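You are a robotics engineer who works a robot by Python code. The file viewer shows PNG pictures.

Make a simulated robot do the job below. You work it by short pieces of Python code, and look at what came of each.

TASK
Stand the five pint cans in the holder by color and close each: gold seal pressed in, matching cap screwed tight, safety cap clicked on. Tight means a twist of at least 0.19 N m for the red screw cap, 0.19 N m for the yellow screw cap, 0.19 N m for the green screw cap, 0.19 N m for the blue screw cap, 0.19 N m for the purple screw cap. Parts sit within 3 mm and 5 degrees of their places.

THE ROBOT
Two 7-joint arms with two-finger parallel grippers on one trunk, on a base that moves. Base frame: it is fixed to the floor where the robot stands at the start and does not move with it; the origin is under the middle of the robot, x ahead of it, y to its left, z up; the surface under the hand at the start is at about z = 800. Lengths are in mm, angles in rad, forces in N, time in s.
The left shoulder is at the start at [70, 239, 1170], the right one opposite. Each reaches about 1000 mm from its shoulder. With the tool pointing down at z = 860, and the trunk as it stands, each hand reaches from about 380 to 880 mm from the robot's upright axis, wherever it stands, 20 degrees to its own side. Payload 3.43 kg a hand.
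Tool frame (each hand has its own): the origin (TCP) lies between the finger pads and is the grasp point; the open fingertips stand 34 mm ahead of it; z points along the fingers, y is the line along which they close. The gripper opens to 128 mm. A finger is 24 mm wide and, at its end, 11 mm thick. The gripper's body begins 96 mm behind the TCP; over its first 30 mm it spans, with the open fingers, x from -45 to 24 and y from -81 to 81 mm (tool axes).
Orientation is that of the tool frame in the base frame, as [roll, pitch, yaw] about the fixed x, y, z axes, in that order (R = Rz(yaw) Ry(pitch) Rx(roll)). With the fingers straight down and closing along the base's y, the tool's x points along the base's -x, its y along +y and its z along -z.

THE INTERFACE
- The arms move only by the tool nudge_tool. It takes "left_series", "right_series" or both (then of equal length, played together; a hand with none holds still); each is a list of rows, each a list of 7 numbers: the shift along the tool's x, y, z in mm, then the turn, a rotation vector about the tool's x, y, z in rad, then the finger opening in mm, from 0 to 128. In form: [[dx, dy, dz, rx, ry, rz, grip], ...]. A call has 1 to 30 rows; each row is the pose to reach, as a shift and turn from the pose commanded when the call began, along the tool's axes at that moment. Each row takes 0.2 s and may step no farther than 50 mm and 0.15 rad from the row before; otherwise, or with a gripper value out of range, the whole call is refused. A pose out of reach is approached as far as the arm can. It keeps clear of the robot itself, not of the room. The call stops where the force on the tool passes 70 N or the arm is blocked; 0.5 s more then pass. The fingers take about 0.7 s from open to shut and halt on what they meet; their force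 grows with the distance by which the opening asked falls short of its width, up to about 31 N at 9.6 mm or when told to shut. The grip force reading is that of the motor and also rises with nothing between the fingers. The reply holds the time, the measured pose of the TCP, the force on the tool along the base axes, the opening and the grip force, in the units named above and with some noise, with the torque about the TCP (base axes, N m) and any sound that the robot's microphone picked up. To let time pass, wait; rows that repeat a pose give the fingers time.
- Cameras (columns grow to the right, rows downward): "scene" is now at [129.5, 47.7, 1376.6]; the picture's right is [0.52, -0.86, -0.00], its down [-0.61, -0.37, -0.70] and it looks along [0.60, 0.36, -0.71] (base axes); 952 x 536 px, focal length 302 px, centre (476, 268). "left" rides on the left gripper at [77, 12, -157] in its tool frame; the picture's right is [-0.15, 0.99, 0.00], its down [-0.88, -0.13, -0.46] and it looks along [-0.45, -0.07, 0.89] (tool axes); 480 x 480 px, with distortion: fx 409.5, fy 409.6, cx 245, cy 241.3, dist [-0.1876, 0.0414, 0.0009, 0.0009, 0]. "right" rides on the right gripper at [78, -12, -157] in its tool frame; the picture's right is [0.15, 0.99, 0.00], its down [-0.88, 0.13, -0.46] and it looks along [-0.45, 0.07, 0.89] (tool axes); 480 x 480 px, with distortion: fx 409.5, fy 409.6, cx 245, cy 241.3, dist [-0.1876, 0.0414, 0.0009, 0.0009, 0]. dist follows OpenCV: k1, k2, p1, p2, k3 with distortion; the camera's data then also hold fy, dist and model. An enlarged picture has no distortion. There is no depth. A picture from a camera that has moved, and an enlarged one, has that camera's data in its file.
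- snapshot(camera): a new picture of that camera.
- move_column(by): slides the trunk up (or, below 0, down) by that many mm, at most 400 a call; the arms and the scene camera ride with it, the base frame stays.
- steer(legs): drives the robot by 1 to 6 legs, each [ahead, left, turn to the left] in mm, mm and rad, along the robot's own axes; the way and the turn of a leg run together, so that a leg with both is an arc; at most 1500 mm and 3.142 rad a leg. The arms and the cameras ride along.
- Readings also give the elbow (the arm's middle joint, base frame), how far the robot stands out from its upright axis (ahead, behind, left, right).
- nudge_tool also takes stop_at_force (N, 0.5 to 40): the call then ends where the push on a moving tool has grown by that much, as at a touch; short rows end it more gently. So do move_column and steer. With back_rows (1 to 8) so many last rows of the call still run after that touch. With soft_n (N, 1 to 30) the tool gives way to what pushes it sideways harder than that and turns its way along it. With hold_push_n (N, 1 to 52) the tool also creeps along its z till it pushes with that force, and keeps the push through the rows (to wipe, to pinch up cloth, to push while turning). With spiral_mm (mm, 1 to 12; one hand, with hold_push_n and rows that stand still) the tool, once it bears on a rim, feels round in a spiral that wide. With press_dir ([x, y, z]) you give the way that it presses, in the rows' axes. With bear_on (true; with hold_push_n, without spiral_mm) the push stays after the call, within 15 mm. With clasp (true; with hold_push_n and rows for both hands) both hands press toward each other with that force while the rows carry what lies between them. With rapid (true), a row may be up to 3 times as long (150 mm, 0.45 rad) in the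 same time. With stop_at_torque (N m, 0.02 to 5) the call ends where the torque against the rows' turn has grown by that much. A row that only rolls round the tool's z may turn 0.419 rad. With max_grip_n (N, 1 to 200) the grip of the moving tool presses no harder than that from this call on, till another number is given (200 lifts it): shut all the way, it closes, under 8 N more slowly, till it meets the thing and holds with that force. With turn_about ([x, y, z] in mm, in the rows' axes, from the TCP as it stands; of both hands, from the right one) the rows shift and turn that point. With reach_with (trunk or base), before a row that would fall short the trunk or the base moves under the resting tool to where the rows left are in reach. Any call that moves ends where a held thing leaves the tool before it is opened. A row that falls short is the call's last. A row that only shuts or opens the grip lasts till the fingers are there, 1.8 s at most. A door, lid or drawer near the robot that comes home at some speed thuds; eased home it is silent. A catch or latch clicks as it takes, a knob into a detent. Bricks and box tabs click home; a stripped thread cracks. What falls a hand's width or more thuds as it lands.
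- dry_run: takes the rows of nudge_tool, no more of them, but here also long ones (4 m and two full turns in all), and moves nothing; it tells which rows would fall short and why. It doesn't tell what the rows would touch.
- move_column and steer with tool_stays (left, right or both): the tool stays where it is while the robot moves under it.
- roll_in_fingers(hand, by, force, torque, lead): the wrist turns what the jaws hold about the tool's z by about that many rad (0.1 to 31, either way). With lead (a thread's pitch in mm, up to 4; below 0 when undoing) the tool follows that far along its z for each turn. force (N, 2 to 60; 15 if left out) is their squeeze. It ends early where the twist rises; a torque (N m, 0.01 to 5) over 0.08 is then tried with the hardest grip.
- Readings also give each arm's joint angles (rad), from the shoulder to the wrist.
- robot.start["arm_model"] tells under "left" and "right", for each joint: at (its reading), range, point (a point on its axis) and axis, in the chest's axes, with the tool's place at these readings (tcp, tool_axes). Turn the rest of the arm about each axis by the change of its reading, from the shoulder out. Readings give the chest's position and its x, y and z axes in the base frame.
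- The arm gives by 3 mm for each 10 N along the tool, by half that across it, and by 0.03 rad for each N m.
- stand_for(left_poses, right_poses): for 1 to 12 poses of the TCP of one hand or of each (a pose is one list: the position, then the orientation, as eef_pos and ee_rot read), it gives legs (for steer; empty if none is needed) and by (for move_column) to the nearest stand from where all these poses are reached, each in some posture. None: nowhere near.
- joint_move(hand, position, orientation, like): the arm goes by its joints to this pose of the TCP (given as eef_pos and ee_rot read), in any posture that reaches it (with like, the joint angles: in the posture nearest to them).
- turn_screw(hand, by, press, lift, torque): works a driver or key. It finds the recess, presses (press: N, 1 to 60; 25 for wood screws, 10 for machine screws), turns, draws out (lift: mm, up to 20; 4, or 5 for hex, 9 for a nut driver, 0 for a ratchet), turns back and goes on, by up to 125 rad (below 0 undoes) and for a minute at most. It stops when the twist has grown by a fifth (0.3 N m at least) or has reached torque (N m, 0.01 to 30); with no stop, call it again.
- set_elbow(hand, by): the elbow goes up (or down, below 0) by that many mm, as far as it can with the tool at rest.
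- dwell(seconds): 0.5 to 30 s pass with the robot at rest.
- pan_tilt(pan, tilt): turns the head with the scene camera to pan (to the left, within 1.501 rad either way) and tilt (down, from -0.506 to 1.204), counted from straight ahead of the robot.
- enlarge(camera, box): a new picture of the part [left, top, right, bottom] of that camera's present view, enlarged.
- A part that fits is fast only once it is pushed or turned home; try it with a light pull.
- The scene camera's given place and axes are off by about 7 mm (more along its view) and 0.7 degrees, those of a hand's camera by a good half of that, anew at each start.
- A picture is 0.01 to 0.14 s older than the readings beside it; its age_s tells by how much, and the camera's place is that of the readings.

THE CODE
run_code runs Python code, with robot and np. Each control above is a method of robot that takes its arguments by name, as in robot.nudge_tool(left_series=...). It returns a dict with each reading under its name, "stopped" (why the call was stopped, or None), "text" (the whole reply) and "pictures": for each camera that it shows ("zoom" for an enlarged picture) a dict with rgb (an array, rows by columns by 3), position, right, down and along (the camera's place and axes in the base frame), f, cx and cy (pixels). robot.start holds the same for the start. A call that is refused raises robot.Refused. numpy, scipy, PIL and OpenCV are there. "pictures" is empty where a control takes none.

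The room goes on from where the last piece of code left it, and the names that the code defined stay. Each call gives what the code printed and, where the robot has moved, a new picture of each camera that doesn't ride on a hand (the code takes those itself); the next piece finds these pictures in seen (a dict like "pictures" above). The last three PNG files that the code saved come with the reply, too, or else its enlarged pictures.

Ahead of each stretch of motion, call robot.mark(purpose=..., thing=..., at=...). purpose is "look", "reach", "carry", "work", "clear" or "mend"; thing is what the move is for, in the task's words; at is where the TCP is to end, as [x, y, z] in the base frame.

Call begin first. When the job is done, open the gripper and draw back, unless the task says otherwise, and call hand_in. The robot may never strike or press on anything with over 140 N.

Request:
begin()

```text
The code runs in /workdir/runs/start0.
time_s: 0.0
left_eef_pos: [461.4, 524.2, 1146.8]
left_ee_rot: [3.141, 0.0, 3.141]
left_contact_force: [0.0, 0.3, 1.5]
left_ft_torque: [0.02, 0.0, -0.01]
left_width: 128.3
left_grip_force: 0.1
left_joint angles: [-0.162, 2.035, 0.337, 1.824, 2.049, -1.592, 0.377]
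left_elbow: [136.1, 619.5, 1363.4]
right_eef_pos: [565.2, 22.1, 1121.2]
right_ee_rot: [-3.14, -0.001, 3.141]
right_contact_force: [0.3, -0.4, -0.1]
right_ft_torque: [0.0, 0.0, 0.0]
right_width: 127.8
right_grip_force: 0.0
right_joint angles: [1.672, 0.173, -1.187, 1.59, -1.456, 1.967, -1.682]
right_elbow: [493.3, -283.4, 1224.7]
trunk travel left (down, up): [-650.0, 290.0]
robot x, y, heading: [-2.1, -0.5, -0.003]
stands out: [610.0, 299.0, 703.0, 355.0]
chest position: [3.0, 1.5, 1169.0]
chest axes: [[1.0, 0.0, -0.0036], [0.0, 1.0, -0.0019], [0.0036, 0.0019, 1.0]]
head pan, tilt: [0.543, 0.785]
at 0 s; pictures: scene
```

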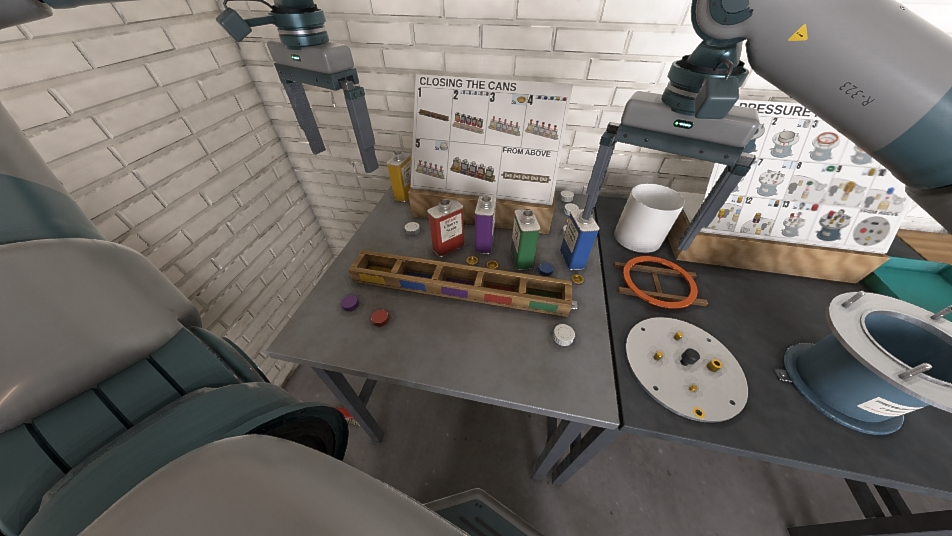

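```python
import json
print({k:(v if k!='pictures' else list(v)) for k,v in robot.start.items() if k not in('text',)})
r=robot.enlarge(camera='scene',box=[405,65,585,215])
r=robot.enlarge(camera='scene',box=[330,140,490,340])
r=robot.enlarge(camera='scene',box=[460,170,620,360])
print({k:v for k,v in r['pictures']['zoom'].items() if k!='rgb'}, r['pictures']['zoom']['rgb'].shape)
```

```text
{'stopped': None, 'time_s': 0.0, 'left_eef_pos': [461.4, 524.2, 1146.8], 'left_ee_rot': [3.141, 0.0, 3.141], 'left_contact_force': [0.0, 0.3, 1.5], 'left_ft_torque': [0.02, 0.0, -0.01], 'left_width': 128.3, 'left_grip_force': 0.1, 'left_joint angles': [-0.162, 2.035, 0.337, 1.824, 2.049, -1.592, 0.377], 'left_elbow': [136.1, 619.5, 1363.4], 'right_eef_pos': [565.2, 22.1, 1121.2], 'right_ee_rot': [-3.14, -0.001, 3.141], 'right_contact_force': [0.3, -0.4, -0.1], 'right_ft_torque': [0.0, 0.0, 0.0], 'right_width': 127.8, 'right_grip_force': 0.0, 'right_joint angles': [1.672, 0.173, -1.187, 1.59, -1.456, 1.967, -1.682], 'right_elbow': [493.3, -283.4, 1224.7], 'trunk travel left (down, up)': [-650.0, 290.0], 'robot x, y, heading': [-2.1, -0.5, -0.003], 'stands out': [610.0, 299.0, 703.0, 355.0], 'chest position': [3.0, 1.5, 1169.0], 'chest axes': [[1.0, 0.0, -0.0036], [0.0, 1.0, -0.0019], [0.0036, 0.0019, 1.0]], 'head pan, tilt': [0.543, 0.785], 'pictures': ['scene', 'right', 'left'], 'arm_model': {'left': {'at': [-0.16284, 2.03488, 0.33667, 1.82439, 2.04937, -1.59174, 0.37699], 'range': [[-1.15192, 2.96706], [-0.40143, 2.56563], [-2.56563, 2.56563], [0.03491, 2.51327], [-2.86234, 2.86234], [-2.00713, 2.00713], [-3.00197, 3.00197]], 'point': [[65.8, 161.0, 0.9], [65.8, 237.2, 1.1], [74.9, 352.0, 58.1], [128.2, 615.0, 195.8], [238.5, 602.5, 213.7], [451.3, 518.4, 219.6], [451.7, 518.6, 164.6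]], 'axis': [[0.0, -1.0, -0.0019], [0.9873, 0.0003, -0.1586], [-0.071, -0.8934, -0.4437], [0.1922, 0.4242, -0.8849], [-0.9297, 0.3674, -0.0258], [-0.3674, -0.93, -0.0053], [-0.0065, -0.0031, 1.0]], 'slides': [False, False, False, False, False, False, False], 'tcp': [452.9, 519.1, -16.4], 'tool_axes': [[-1.0, -0.0007, -0.0065], [-0.0008, 1.0, 0.0031], [0.0065, 0.0031, -1.0]]}, 'right': {'at': [1.67272, 0.17314, -1.1863, 1.59069, -1.45613, 1.96734, -1.68197], 'range': [[-1.15192, 2.96706], [-0.40143, 2.56563], [-2.56563, 2.56563], [0.03491, 2.51327], [-2.86234, 2.86234], [-2.00713, 2.00713], [-3.00197, 3.00197]], 'point': [[65.8, -165.6, 0.3], [65.8, -241.7, 0.1], [191.7, -263.9, 13.4], [489.3, -285.8, 57.2], [532.1, -192.2, 102.8], [555.0, 17.4, 192.0], [555.3, 17.5, 137.0]], 'axis': [[0.0, -1.0, -0.0019], [0.1054, 0.0019, -0.9944], [0.9796, -0.1724, 0.1035], [-0.1619, -0.3712, 0.9143], [0.0997, 0.9156, 0.3894], [-0.9938, 0.1107, -0.0059], [0.0062, 0.0028, -1.0]], 'slides': [False, False, False, False, False, False, False], 'tcp': [556.4, 18.0, -44.0], 'tool_axes': [[-1.0, -0.0002, -0.0062], [-0.0002, 1.0, 0.0028], [0.0062, 0.0028, -1.0]]}}}
{'position': array([ 129.5,   47.7, 1376.6]), 'right': array([ 5.168e-01, -8.561e-01, -2.000e-04]), 'down': array([-0.6078, -0.3667, -0.7044]), 'along': array([ 0.6029,  0.3641, -0.7098]), 'f': 851.5, 'cx': 295.5, 'cy': 276.5, 'age_s': 0.12} (536, 952, 3)
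at 0 s; pictures: 002_zoom.png, 003_zoom.png, 004_zoom.png
```

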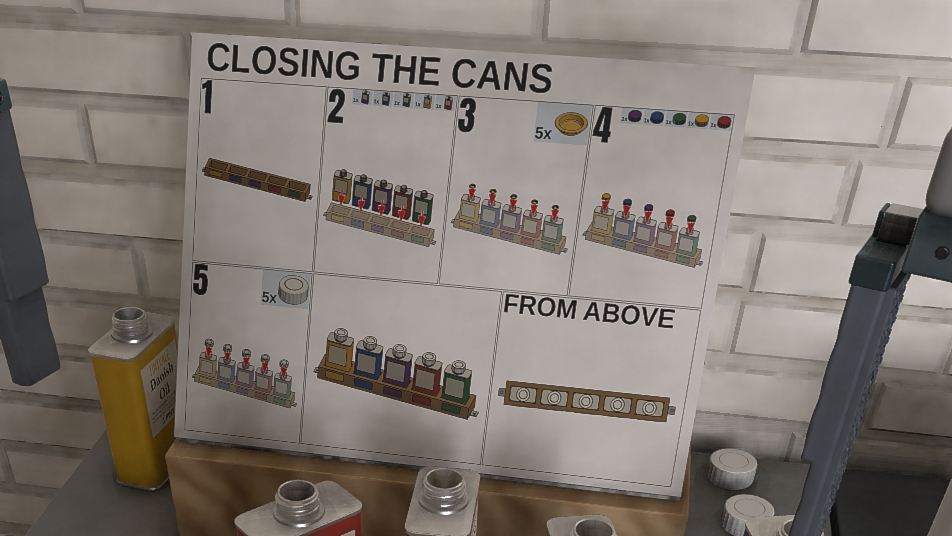

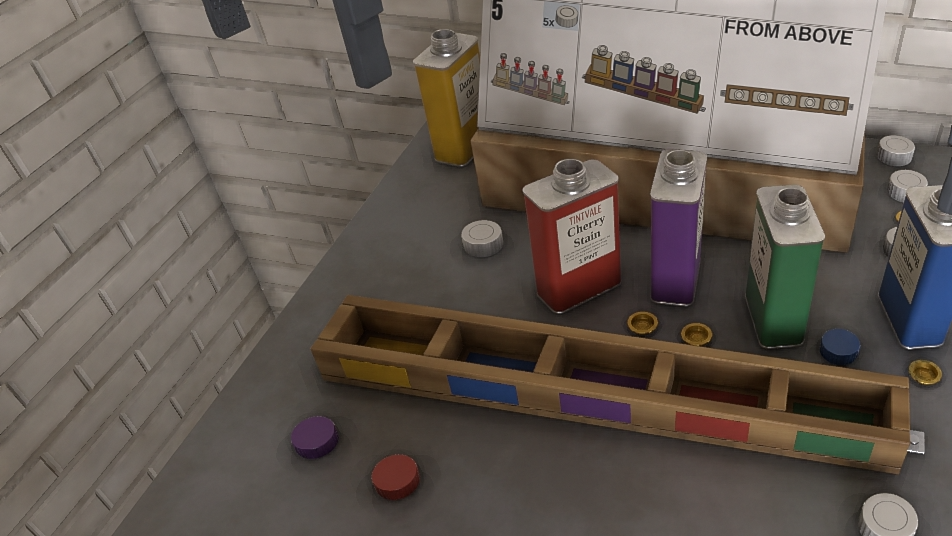

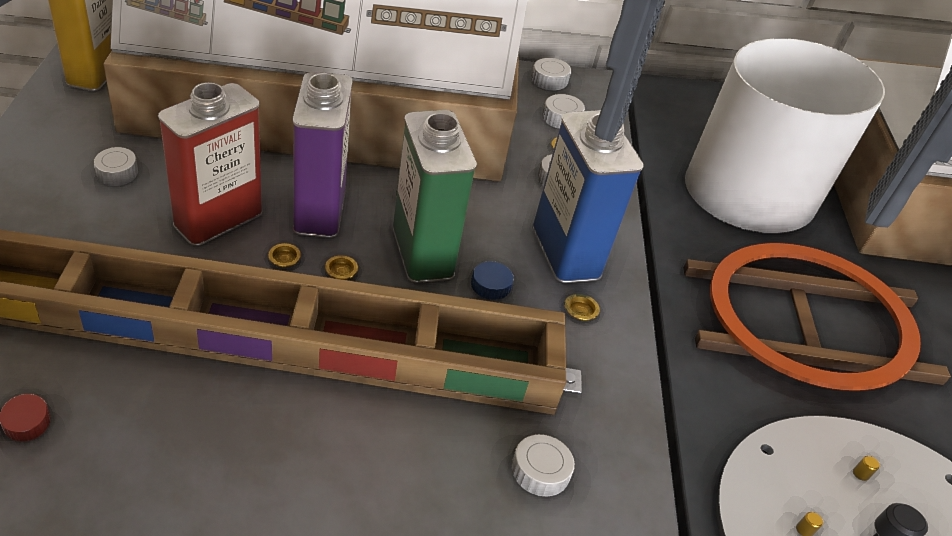

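```python
from PIL import Image
import cv2
def save(p,name,scale=1):
    im=Image.fromarray(p['rgb'] if isinstance(p,dict) else p)
    if scale!=1: im=im.resize((int(im.width*scale),int(im.height*scale)),Image.LANCZOS)
    im.save(name)
L0=robot.snapshot(camera='left')['pictures']['left']
R0=robot.snapshot(camera='right')['pictures']['right']
S0=robot.snapshot(camera='scene')['pictures']['scene']
for p in (L0,R0,S0): print({k:v for k,v in p.items() if k!='rgb'})
save(L0,'L0.png',2);save(R0,'R0.png',2)
```

```text
{'position': array([ 385.2,  534.3, 1305.2]), 'right': array([ 0.1445,  0.9895, -0.001 ]), 'down': array([ 0.8813, -0.1282,  0.4547]), 'along': array([ 0.4498, -0.0666, -0.8907]), 'f': 409.5, 'cx': 245.0, 'cy': 241.3, 'fy': 409.6, 'dist': array([-0.1876,  0.0414,  0.0009,  0.0009,  0.    ]), 'model': 'radial', 'age_s': 0.124}
{'position': array([ 486.4,   10.7, 1277.3]), 'right': array([-1.467e-01,  9.892e-01,  9.000e-04]), 'down': array([0.8812, 0.1303, 0.4544]), 'along': array([ 0.4494,  0.0674, -0.8908]), 'f': 409.5, 'cx': 245.0, 'cy': 241.3, 'fy': 409.6, 'dist': array([-0.1876,  0.0414,  0.0009,  0.0009,  0.    ]), 'model': 'radial', 'age_s': 0.127}
{'position': array([ 129.5,   47.7, 1376.6]), 'right': array([ 5.168e-01, -8.561e-01, -2.000e-04]), 'down': array([-0.6078, -0.3667, -0.7044]), 'along': array([ 0.6029,  0.3641, -0.7098]), 'f': 301.8, 'cx': 476.0, 'cy': 268.0, 'age_s': 0.12}
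at 0 s; pictures: L0.png, R0.png
```

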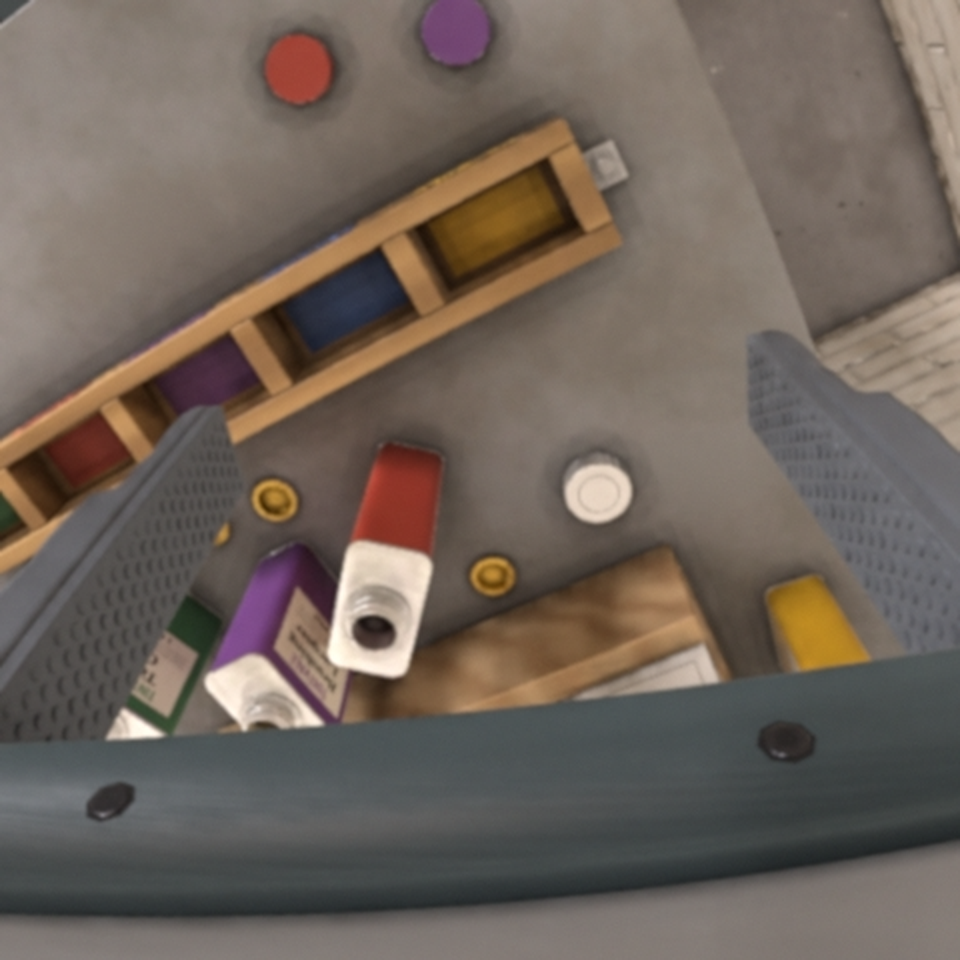

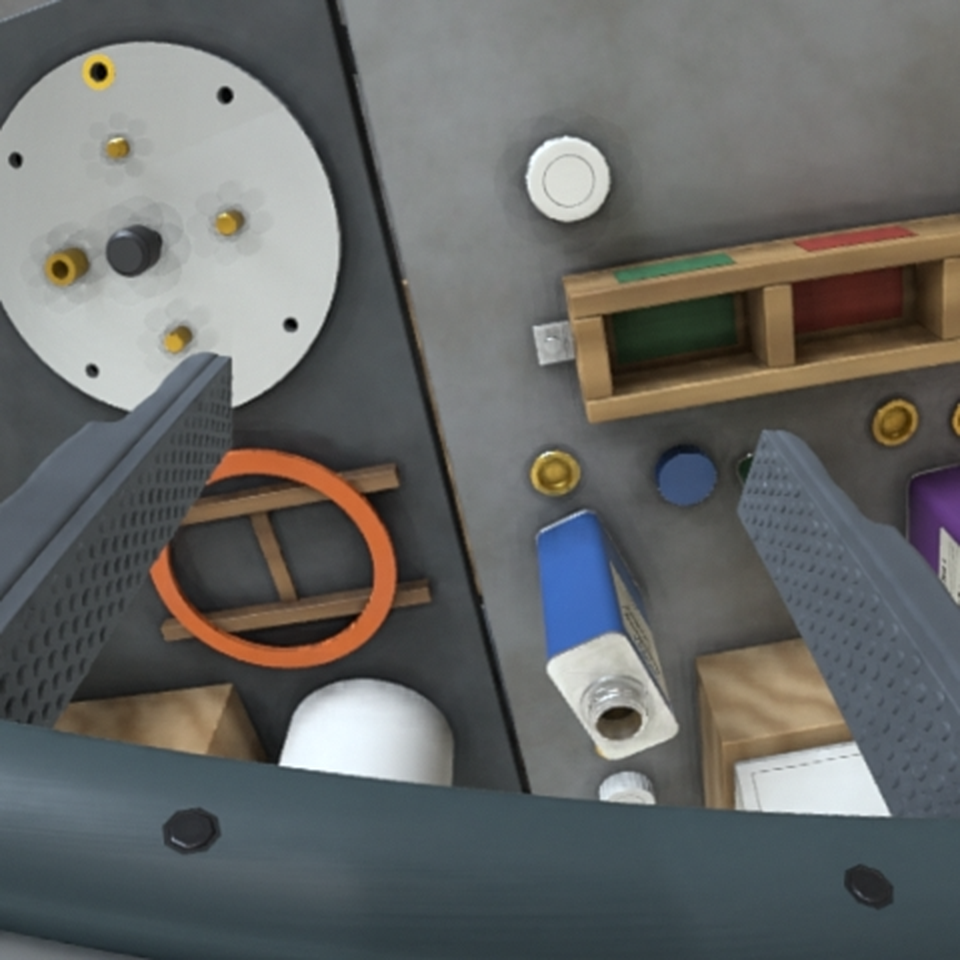

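```python
Z={}
def zoom(cam,box,name=None):
    r=robot.enlarge(camera=cam,box=box); p=r['pictures']['zoom']
    if name: Z[name]=p; save(p,name+'.png')
    return p
zoom('scene',[535,175,625,275],'z1')
zoom('scene',[365,140,455,250],'z2')
zoom('scene',[440,185,560,285],'z3')
```

```text
at 0 s; pictures: z1.png, z2.png, z3.png
```

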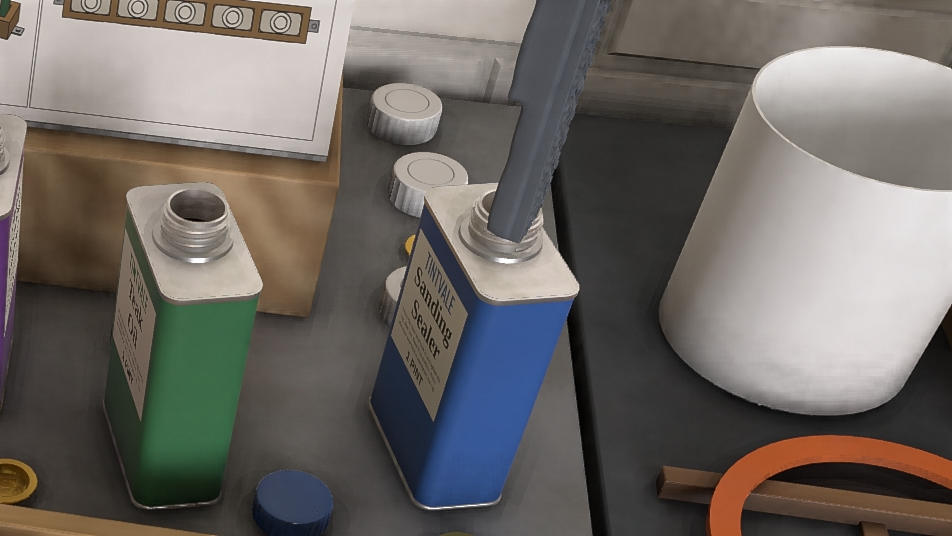

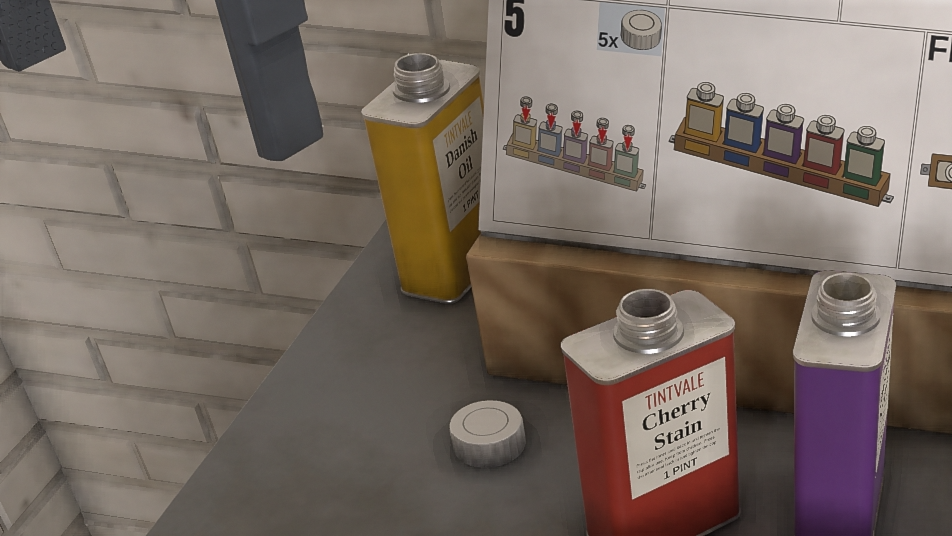

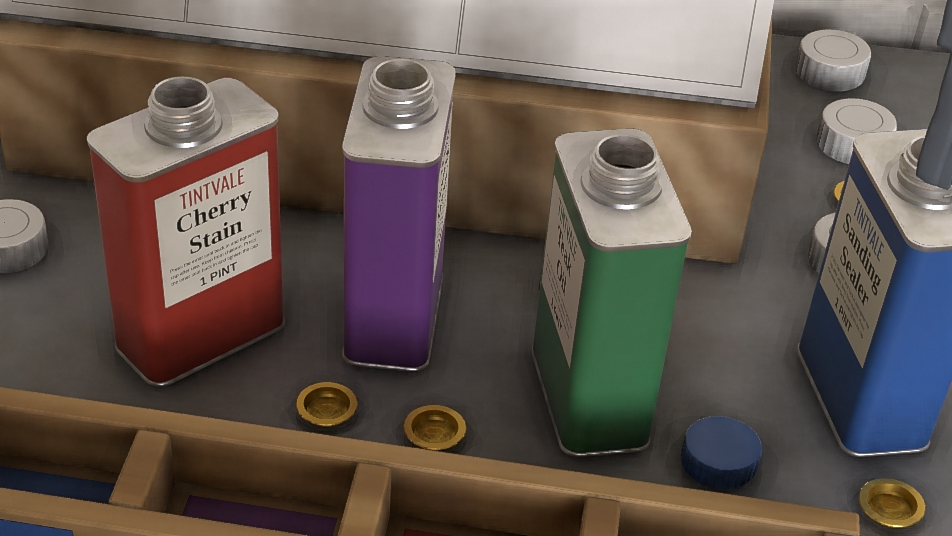

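```python
from scipy.spatial.transform import Rotation as Rot
def Rc(p): return np.stack([p['right'],p['down'],p['along']],1)
def ray(p,u,v):
    if 'dist' in p and p.get('dist') is not None:
        K=np.array([[p['f'],0,p['cx']],[0,p.get('fy',p['f']),p['cy']],[0,0,1.]])
        x,y=cv2.undistortPointsIter(np.array([[[u,v]]],float),K,np.array(p['dist']),None,None,(3,50,1e-9))[0,0]
    else:
        x,y=(u-p['cx'])/p['f'],(v-p['cy'])/p['f']
    d=Rc(p)@np.array([x,y,1.]); return np.array(p['position'],float),d/np.linalg.norm(d)
def onz(p,u,v,z):
    o,d=ray(p,u,v); return o+d*(z-o[2])/d[2]
def proj(p,P):
    P=np.asarray(P,float); q=(P-p['position'])@Rc(p)
    x=q[...,0]/q[...,2]; y=q[...,1]/q[...,2]
    if p.get('dist') is not None:
        k1,k2,p1,p2,k3=p['dist']; r2=x*x+y*y; s=1+k1*r2+k2*r2*r2+k3*r2**3
        x,y=x*s+2*p1*x*y+p2*(r2+2*x*x), y*s+p1*(r2+2*y*y)+2*p2*x*y
    return np.stack([p['f']*x+p['cx'],p.get('fy',p['f'])*y+p['cy']],-1)
def tri(*obs):
    A=np.zeros((3,3));b=np.zeros(3);rs=[]
    for p,u,v in obs:
        o,d=ray(p,u,v);M=np.eye(3)-np.outer(d,d);A+=M;b+=M@o;rs.append((o,M))
    X=np.linalg.solve(A,b); return X,[round(float(np.linalg.norm(M@(X-o))),1) for o,M in rs]
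def ortho(p,z,x0,x1,y0,y1,s=1.0,grid=50):
    xs=np.arange(x1,x0,-1/s);ys=np.arange(y1,y0,-1/s)
    X,Y=np.meshgrid(xs,ys,indexing='ij');P=np.stack([X,Y,np.full_like(X,z)],-1)
    uv=proj(p,P).astype(np.float32)
    im=cv2.remap(np.ascontiguousarray(p['rgb']),uv[...,0],uv[...,1],cv2.INTER_CUBIC)
    if grid:
        for x in range(int(np.ceil(x0/grid))*grid,int(x1),grid):
            r=int((x1-x)*s);cv2.line(im,(0,r),(im.shape[1],r),(0,255,255),1);cv2.putText(im,str(x),(2,r-2),0,0.4,(255,255,0),1)
        for y in range(int(np.ceil(y0/grid))*grid,int(y1),grid):
            c=int((y1-y)*s);cv2.line(im,(c,0),(c,im.shape[0]),(0,255,255),1);cv2.putText(im,str(y),(c+2,12),0,0.4,(255,255,0),1)
    return im
np.set_printoptions(precision=1,suppress=True)
zA=zoom('scene',[330,140,620,360])
save(ortho(zA,800,250,1000,-100,750,1.2),'o1.png')
save(ortho(L0,800,250,1000,-100,750,1.2),'o2.png')
save(ortho(R0,800,250,1000,-100,750,1.2),'o3.png')
print('red cap',tri((L0,149,34),(S0,379.5,314.5)))
print('purple cap',tri((L0,228,15),(S0,349.5,300.5)))
print('white r',tri((R0,284,90),(S0,564,333)))
print('blue cap',tri((R0,343,239),(S0,546.5,268)))
print('seal',tri((R0,277.5,237),(S0,577.5,279)))
print('white l',tri((L0,299,247),(S0,412,227)))
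print('red neck',tri((L0,187,314),(S0,445.5,202)))
print('blue neck',tri((R0,309.5,361),(S0,587,209)))
```

```text
red cap (array([358.5, 433. , 833.8]), [0.9, 0.9])
purple cap (array([353. , 520.6, 832.3]), [1.4, 1.4])
white r (array([529.8,  65.2, 821.3]), [5.4, 5.4])
blue cap (array([699.5, 173.3, 815. ]), [4.2, 4.2])
seal (array([713. ,  91.7, 806.1]), [4.8, 4.8])
white l (array([635.6, 568. , 840.2]), [2.5, 2.5])
red neck (array([630.7, 437.6, 968.1]), [0.8, 0.8])
blue neck (array([771.8, 126.6, 969.2]), [7.5, 7.5])
at 0 s; pictures: o1.png, o2.png, o3.png
```

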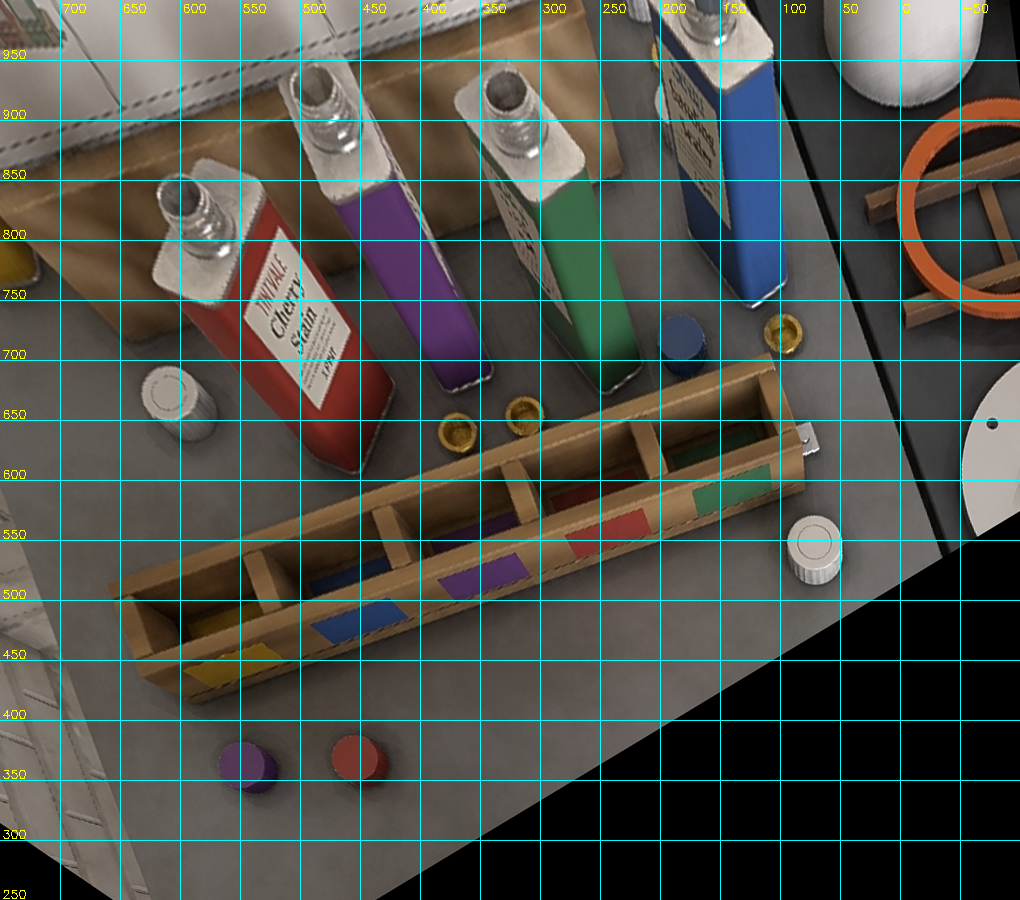

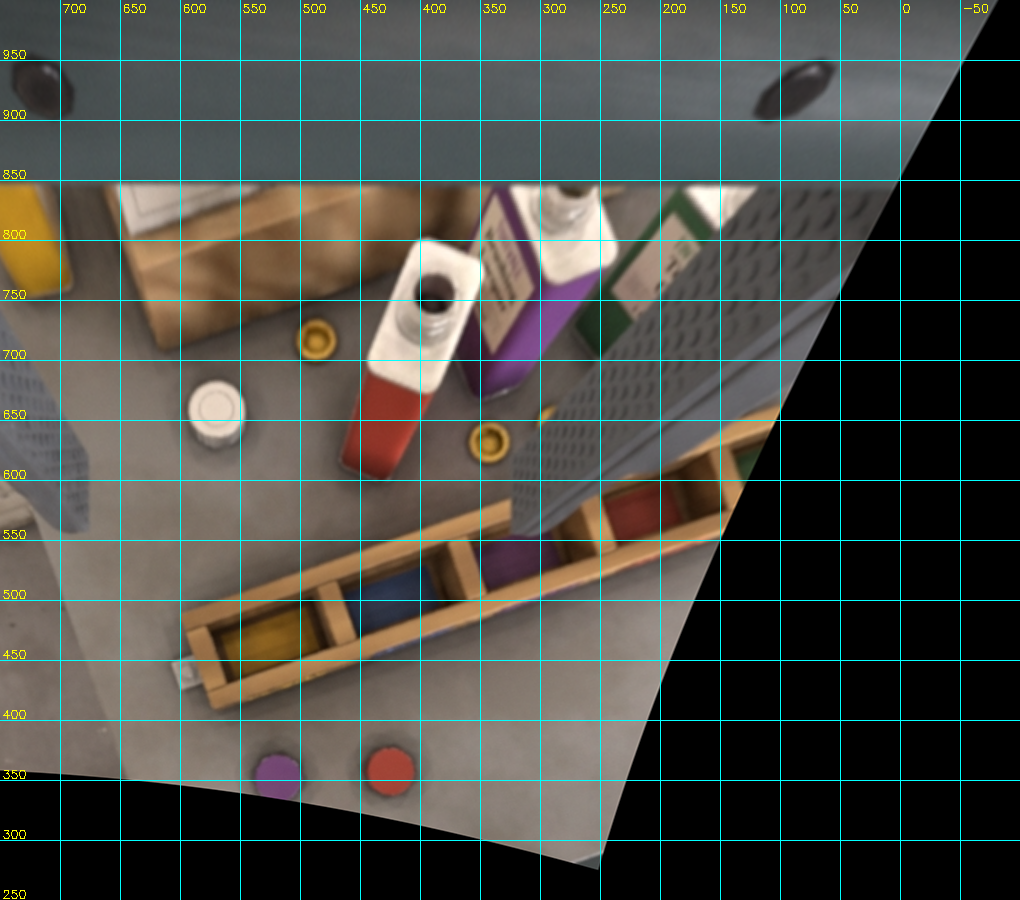

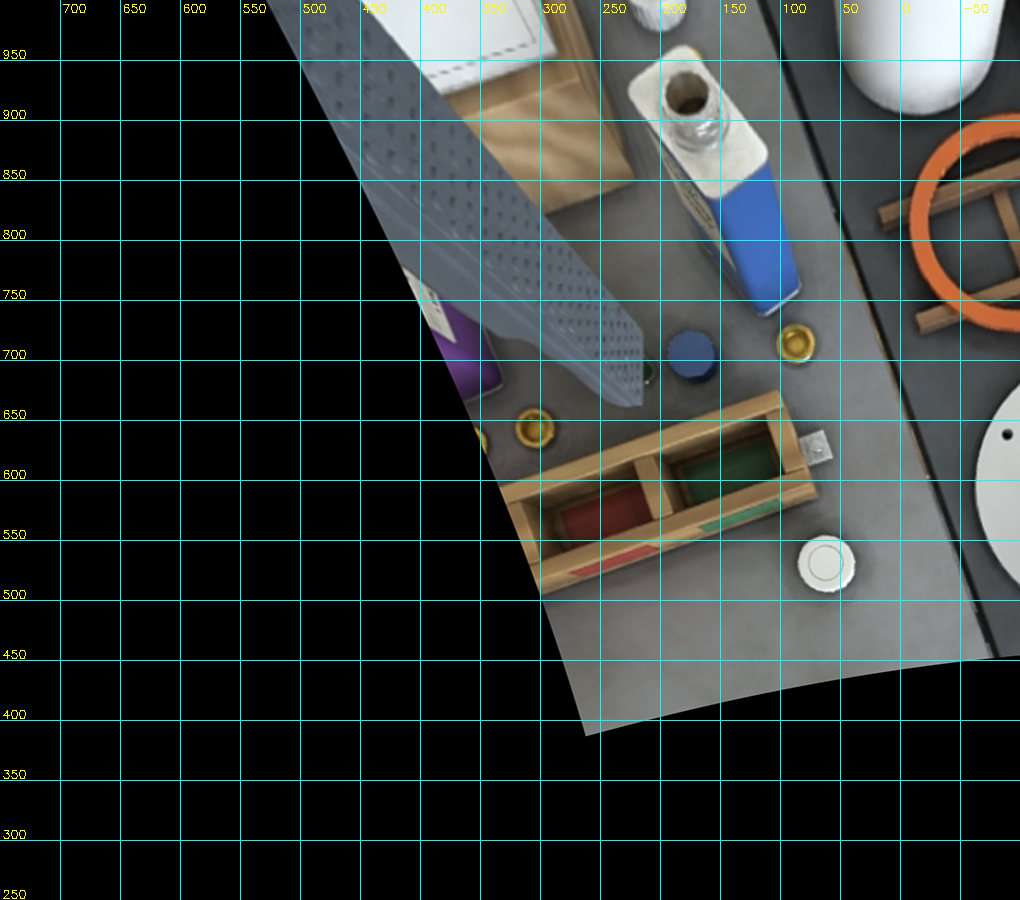

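```python
zoom('scene',[445,85,575,145],'b1')
zoom('scene',[410,135,560,205],'b2')
zoom('left',[110,200,330,370],'l1')
```

```text
at 0 s; pictures: b1.png, b2.png, l1.png
```

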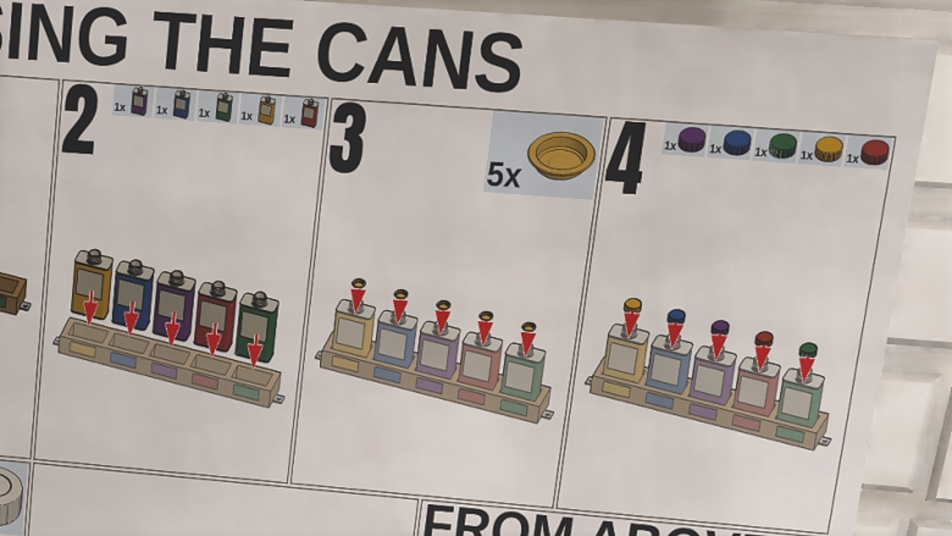

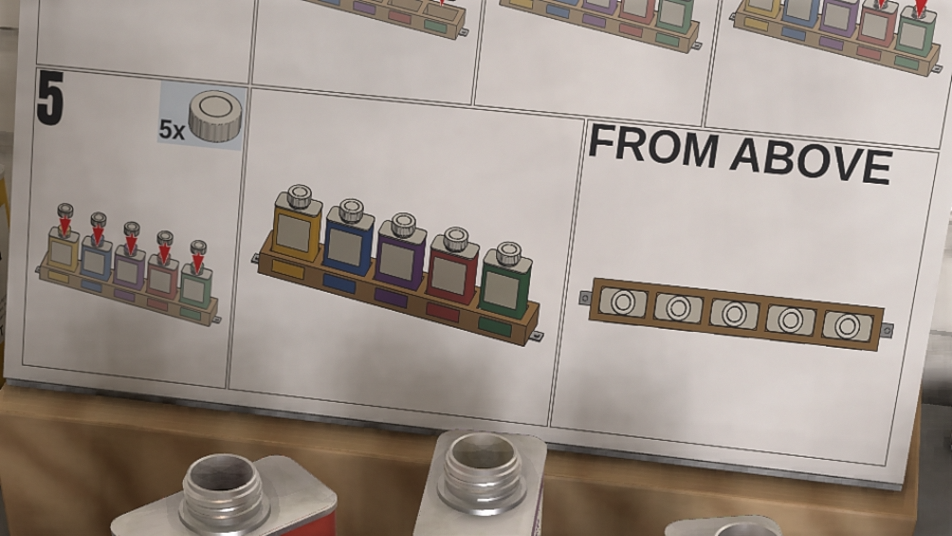

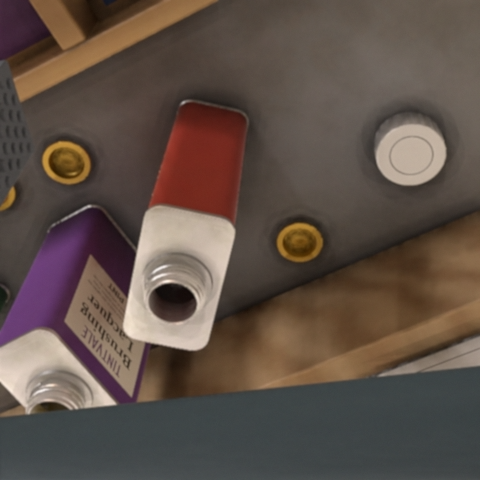

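```python
th=np.radians(20); U=np.array([np.cos(th),np.sin(th),0]);V=np.array([-np.sin(th),np.cos(th),0])
def uv(P): return np.array([P@U,P@V,P[2]])
for n,(u,v,z) in dict(fl=(267,352,805),fr=(619,423,805),br=(598,195,805),bl=(388,192,805),legL=(378,441,0),legR=(538,482,0),legR2=(555,486,0),wall1=(283,388,0),corner=(336,262,0),base=(478,490,250)).items():
    P=onz(S0,u,v,z);print(n,P,uv(P))
for n,(u,v,z) in dict(w1=(440,0,0),w2=(479,135,0),w3=(410,172,0)).items():
    P=onz(L0,u,v,z);print(n,P,uv(P))
zoom('scene',[260,340,640,536],'f1')
def down(yaw): return [np.pi,0,np.pi+yaw]
for pl,pr in [([[790,720,920]+down(0),[355,520,850]+down(.35),[470,530,950]+down(.35)],[[1040,190,850]+down(.35),[530,65,850]+down(.35)])]:
    print(robot.stand_for(left_poses=pl,right_poses=pr)['text'])
```

```text
fl [177.4 587.2 805. ] [367.5 491.2 805. ]
fr [415.2 -74.9 805. ] [ 364.5 -212.4  805. ]
br [1145.4  160.8  805. ] [1131.3 -240.7  805. ]
bl [779.4 805.8 805. ] [1008.   490.7  805. ]
legL [236.7 581.6   0. ] [421.3 465.6   0. ]
legR [446.1 -34.    0. ] [ 407.5 -184.5    0. ]
legR2 [467.4 -93.4   0. ] [ 407.3 -247.6    0. ]
wall1 [ 172.3 1112.8   -0. ] [542.5 986.7  -0. ]
corner [ 872.  1568.4    0. ] [1355.8 1175.6    0. ]
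base [275.6 129.1 250. ] [303.1  27.  250. ]
w1 [ 319.4 1136.3    0. ] [688.8 958.5   0. ]
w2 [ 757.7 1279.3    0. ] [1149.6  943.     0. ]
w3 [ 862.8 1030.9    0. ] [1163.3  673.7    0. ]
legs: None
by: None
at 0 s; pictures: scene, f1.png
```

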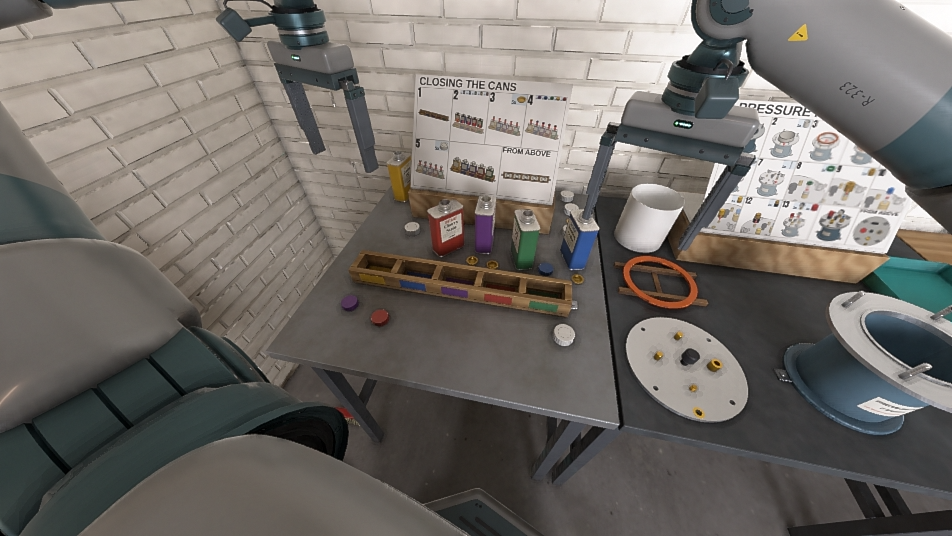

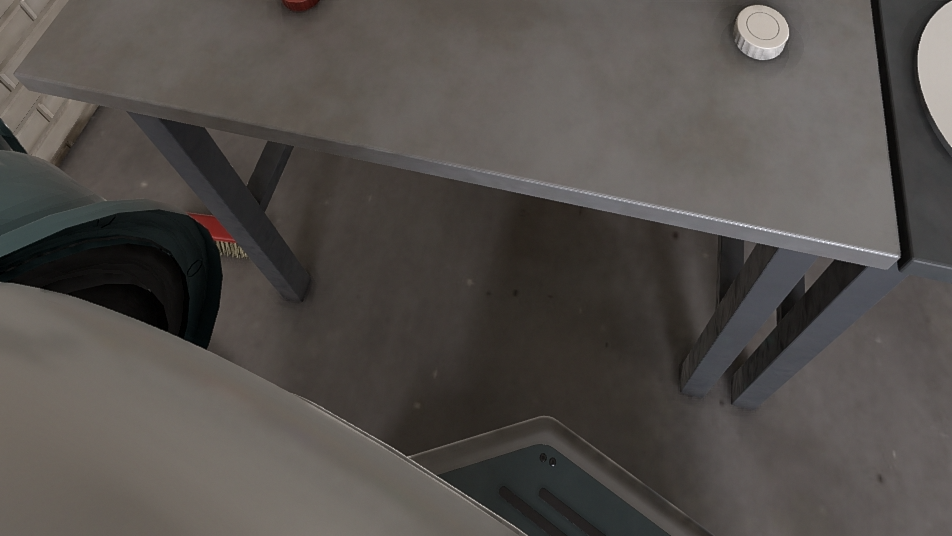

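```python
CAL={c:np.zeros(6) for c in('scene','left','right')}   # dt (cam axes, mm), drot (cam axes)
VIEWS=[]
def newview(cam):
    r=robot.snapshot(camera=cam); p=dict(r['pictures'][cam]); p['cam']=cam; p['Rm']=Rc(p); p['vid']=len(VIEWS)
    VIEWS.append(p); return p
def corr(p,cal=None):
    c=CAL[p['cam']] if cal is None else cal
    Rm=p['Rm']; D=Rm@Rot.from_rotvec(c[3:]).as_matrix()@Rm.T
    q=dict(p); q['position']=np.array(p['position'])+Rm@c[:3]
    for k in('right','down','along'): q[k]=D@p[k]
    q['raw']=p
    return q
def zoomat(view,P,half_mm=40,minhalf=None):
    q=corr(view); c=proj(q,P); dist=np.linalg.norm(np.array(P)-q['position'])
    H,W=view['rgb'].shape[:2]
    if not(0<=c[0]<W and 0<=c[1]<H): return None
    h=max(half_mm*view['f']/dist, minhalf or H/14)
    box=[max(0,c[0]-h),max(0,c[1]-h),min(W,c[0]+h),min(H,c[1]+h)]
    z=dict(robot.enlarge(camera=view['cam'],box=[int(round(b)) for b in box])['pictures']['zoom'])
    z['cam']=view['cam'];z['Rm']=view['Rm'];z['vid']=view['vid'];z['dist']=None
    return z
def patch(p,P,half=30,s=6):
    q=corr(p)
    return ortho(q,P[2],P[0]-half,P[0]+half,P[1]-half,P[1]+half,s,0)
def montage(ims,name,cols=4,labels=None):
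    h=max(i.shape[0] for i in ims);w=max(i.shape[1] for i in ims);rows=(len(ims)+cols-1)//cols
    M=np.zeros((rows*h,min(cols,len(ims))*w,3),np.uint8)
    for k,i in enumerate(ims):
        i=i.copy()
        if labels: cv2.putText(i,str(labels[k]),(3,14),0,0.5,(0,255,0),1)
        M[k//cols*h:k//cols*h+i.shape[0],k%cols*w:k%cols*w+i.shape[1]]=i
    Image.fromarray(M).save(name)
vS=newview('scene');vL=newview('left');vR=newview('right')
F=dict(cap_r=[358,433,820],cap_p=[353,520,820],w_l=[640,570,828],s_a=[630,350,810],s_b=[645,305,810],s_c=[713,92,810],s_d=[715,485,810],w_r=[530,65,828],cap_b=[700,173,820],n_r=[631,438,968],n_b=[772,127,968],tab_l=[440,597,805],tab_r=[627,70,805],n_p=[695,365,968],n_g=[712,248,968])
ZZ={}
ims=[];lab=[]
for n,P in F.items():
    for v in(vS,vL,vR):
        z=zoomat(v,P,50)
        if z is not None:
            ZZ[n,v['vid']]=z; ims.append(patch(z,P,45,2.5));lab.append(f"{n} {v['vid']}")
montage(ims,'m1.png',7,lab)
print(lab)
```

```text
['cap_r 0', 'cap_r 1', 'cap_p 0', 'cap_p 1', 'w_l 0', 'w_l 1', 's_a 0', 's_a 1', 's_b 0', 's_b 1', 's_b 2', 's_c 0', 's_c 1', 's_c 2', 's_d 0', 's_d 1', 'w_r 0', 'w_r 2', 'cap_b 0', 'cap_b 1', 'cap_b 2', 'n_r 0', 'n_r 1', 'n_b 0', 'n_b 2', 'tab_l 0', 'tab_l 1', 'tab_r 0', 'tab_r 2', 'n_p 0', 'n_p 1', 'n_g 0', 'n_g 1', 'n_g 2']
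at 0 s; pictures: m1.png
```

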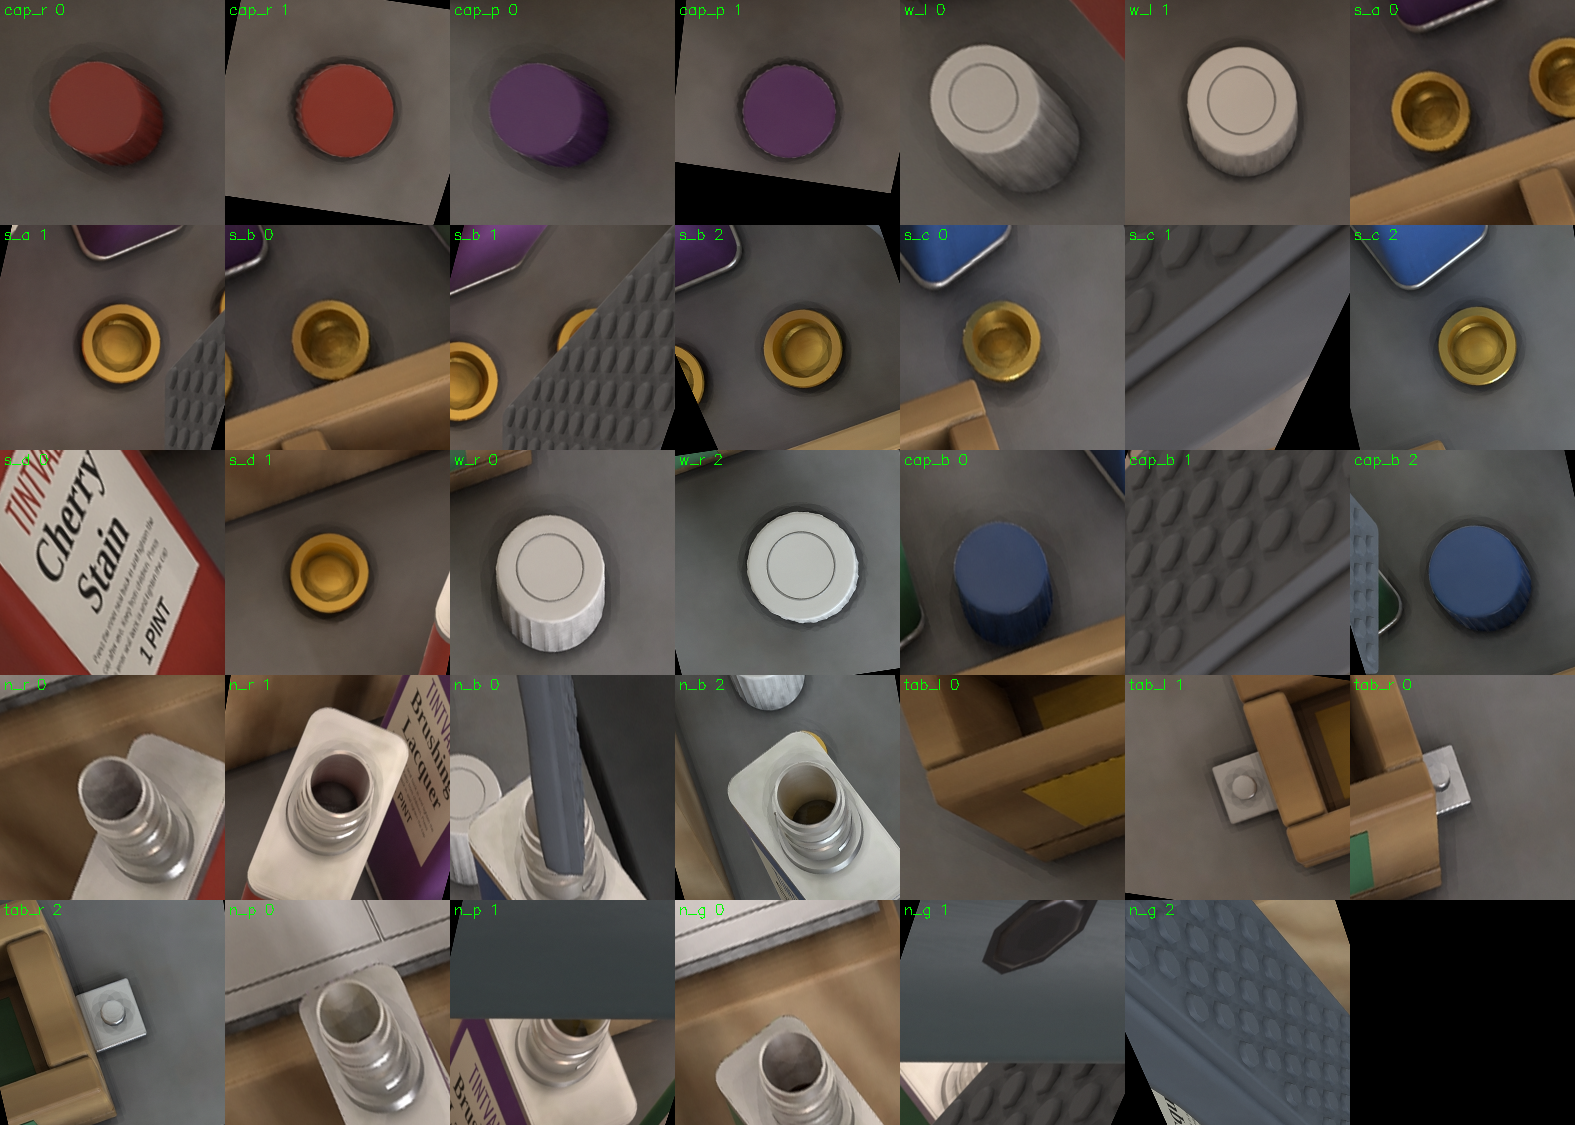

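```python
from scipy import ndimage as ndi, optimize as opt
RAD=dict(cap=18.3,w=13.5,s=15.5,n=12.3)
def kind(n): return n.split('_')[0]
def fitc(zp,P,r,mode='edge',search=12,rtol=0.06,s=6,arc=None,band=0.7):
    P=np.array(P,float); half=r*1.15+search+3
    im=patch(zp,P,half,s); valid=(im.sum(2)>0); valid=ndi.binary_erosion(valid,iterations=5)
    f=np.sqrt(im.astype(np.float32)+8)
    if mode=='gold':
        g=im.astype(np.float32); f=((g[...,0]-g[...,2])/(g[...,0]+g[...,2]+20))[...,None]*10
    f=cv2.GaussianBlur(f,(0,0),1.3); f=f.reshape(f.shape[0],f.shape[1],-1)
    gr,gc=np.gradient(f,axis=(0,1))
    lap=ndi.gaussian_laplace(f.mean(2),1.0)
    A=np.linspace(0,2*np.pi,72,endpoint=False) if arc is None else np.linspace(arc[0],arc[1],72)
    ca,sa=np.cos(A),np.sin(A); N=im.shape[0]
    def resp(rr,cc,ca,sa,order=0):
        if order==0:
            ri=np.clip(np.round(rr).astype(int),0,N-1);ci=np.clip(np.round(cc).astype(int),0,im.shape[1]-1);S=lambda a:a[ri,ci]
        else: S=lambda a:ndi.map_coordinates(a.astype(np.float32),[rr,cc],order=1,mode='nearest')
        vv=S(valid)
        if mode=='line': return np.maximum(S(lap),0)*vv*3
        d=np.stack([-S(gr[...,k])*ca-S(gc[...,k])*sa for k in range(f.shape[2])],-1)
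        if mode=='gold' or mode=='fall': return np.maximum(-d.mean(-1),0)*vv
        if mode=='rise': return np.maximum(d.mean(-1),0)*vv
        return np.sqrt((d**2).mean(-1))*vv
    g=np.arange(-search,search+.01,0.4);DX,DY=np.meshgrid(g,g,indexing='ij');best=(-1,)
    for rr in r*(1+np.linspace(-rtol,rtol,max(1,int(2*rtol*r/0.3)+1))):
        sc=np.sqrt(resp((half-DX[...,None]-rr*ca)*s,(half-DY[...,None]-rr*sa)*s,ca,sa)).mean(-1)
        k=np.unravel_index(sc.argmax(),sc.shape)
        if sc[k]>best[0]: best=(sc[k],DX[k],DY[k],rr)
    c=np.array(best[1:])
    for it in range(2):
        t=c[2]+np.arange(-band,band+.01,0.05)
        X=c[0]+t[None]*ca[:,None];Y=c[1]+t[None]*sa[:,None]
        Rr=resp((half-X)*s,(half-Y)*s,ca[:,None],sa[:,None],1)
        k=Rr.argmax(1);w=Rr.max(1);ok=(k>0)&(k<len(t)-1)&(w>0.25*np.median(w))&(w>1e-3)
        px=X[np.arange(len(A)),k][ok];py=Y[np.arange(len(A)),k][ok]
        if len(px)<8: return None
        fn=lambda c:np.hypot(px-c[0],py-c[1])-c[2]
        c=opt.least_squares(fn,c,loss='cauchy',f_scale=0.12).x
    e=fn(c);inl=np.abs(e)<0.35
    pts=np.stack([P[0]+px[inl],P[1]+py[inl],np.full(inl.sum(),P[2])],1)
    vis=im.copy()
    for x,y in zip(px[inl],py[inl]): cv2.circle(vis,(int(round((half-y)*s)),int(round((half-x)*s))),2,(0,255,0),-1)
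    q=corr(zp); D=pts-q['position']; Dc=D@Rc(q); Dn=Dc@Rc(zp).T   # nominal-frame rays
    Dm=Dn@zp['Rm']; Dm/=np.linalg.norm(Dm,axis=1)[:,None]
    return dict(c=np.array([P[0]+c[0],P[1]+c[1],P[2]]),r=c[2],n=int(inl.sum()),rms=float(e[inl].std()),vis=cv2.resize(vis,(260,260),interpolation=cv2.INTER_AREA),D=Dm,vid=zp['vid'],score=best[0])
MODE=dict(cap='edge',w='line',s='gold',n='rise')
OBS={}
use=['cap_r 0','cap_r 1','cap_p 0','cap_p 1','w_l 0','w_l 1','s_a 0','s_a 1','s_b 0','s_b 2','s_c 0','s_c 2','s_d 1','w_r 0','w_r 2','cap_b 0','cap_b 2','n_r 0','n_r 1','n_b 2','n_p 0','n_g 0']
ims=[]
for k in use:
    n,v=k.split();v=int(v);o=fitc(ZZ[n,v],F[n],RAD[kind(n)],MODE[kind(n)],search=16,rtol=0.05)
    OBS[n,v]=o;ims.append(o['vis']);print(k,o['c'],round(o['r'],2),o['n'],round(o['rms'],2))
montage(ims,'m1.png',6,use)
```

```text
cap_r 0 [360.1 440.  820. ] 18.59 55 0.12
cap_r 1 [358.8 429.6 820. ] 18.73 59 0.12
cap_p 0 [354.8 530.9 820. ] 18.42 52 0.18
cap_p 1 [353.6 519.6 820. ] 18.67 72 0.13
w_l 0 [645.9 581.7 828. ] 13.49 71 0.1
w_l 1 [645.  568.6 828. ] 13.45 72 0.05
s_a 0 [630.1 362.4 810. ] 15.88 49 0.16
s_a 1 [627.7 346.9 810. ] 16.07 72 0.13
s_b 0 [644.1 307.9 810. ] 16.3 56 0.18
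s_b 2 [640.7 298.8 810. ] 15.9 72 0.1
s_c 0 [712.   96.5 810. ] 15.79 51 0.11
s_c 2 [709.8  86.2 810. ] 15.8 67 0.09
s_d 1 [710.9 488.5 810. ] 16.15 71 0.15
w_r 0 [528.1  70.3 828. ] 13.33 72 0.07
w_r 2 [529.   59.9 828. ] 13.44 72 0.07
cap_b 0 [698.1 178.3 820. ] 18.45 54 0.13
cap_b 2 [696.5 168.3 820. ] 18.51 55 0.12
n_r 0 [630.1 438.5 968. ] 12.01 69 0.1
n_r 1 [632.7 437.1 968. ] 11.82 72 0.05
n_b 2 [769.2 119.4 968. ] 11.89 64 0.06
n_p 0 [694.9 360.2 968. ] 11.99 64 0.11
n_g 0 [727.8 263.3 968. ] 12.32 22 0.17
at 0 s; pictures: m1.png
```

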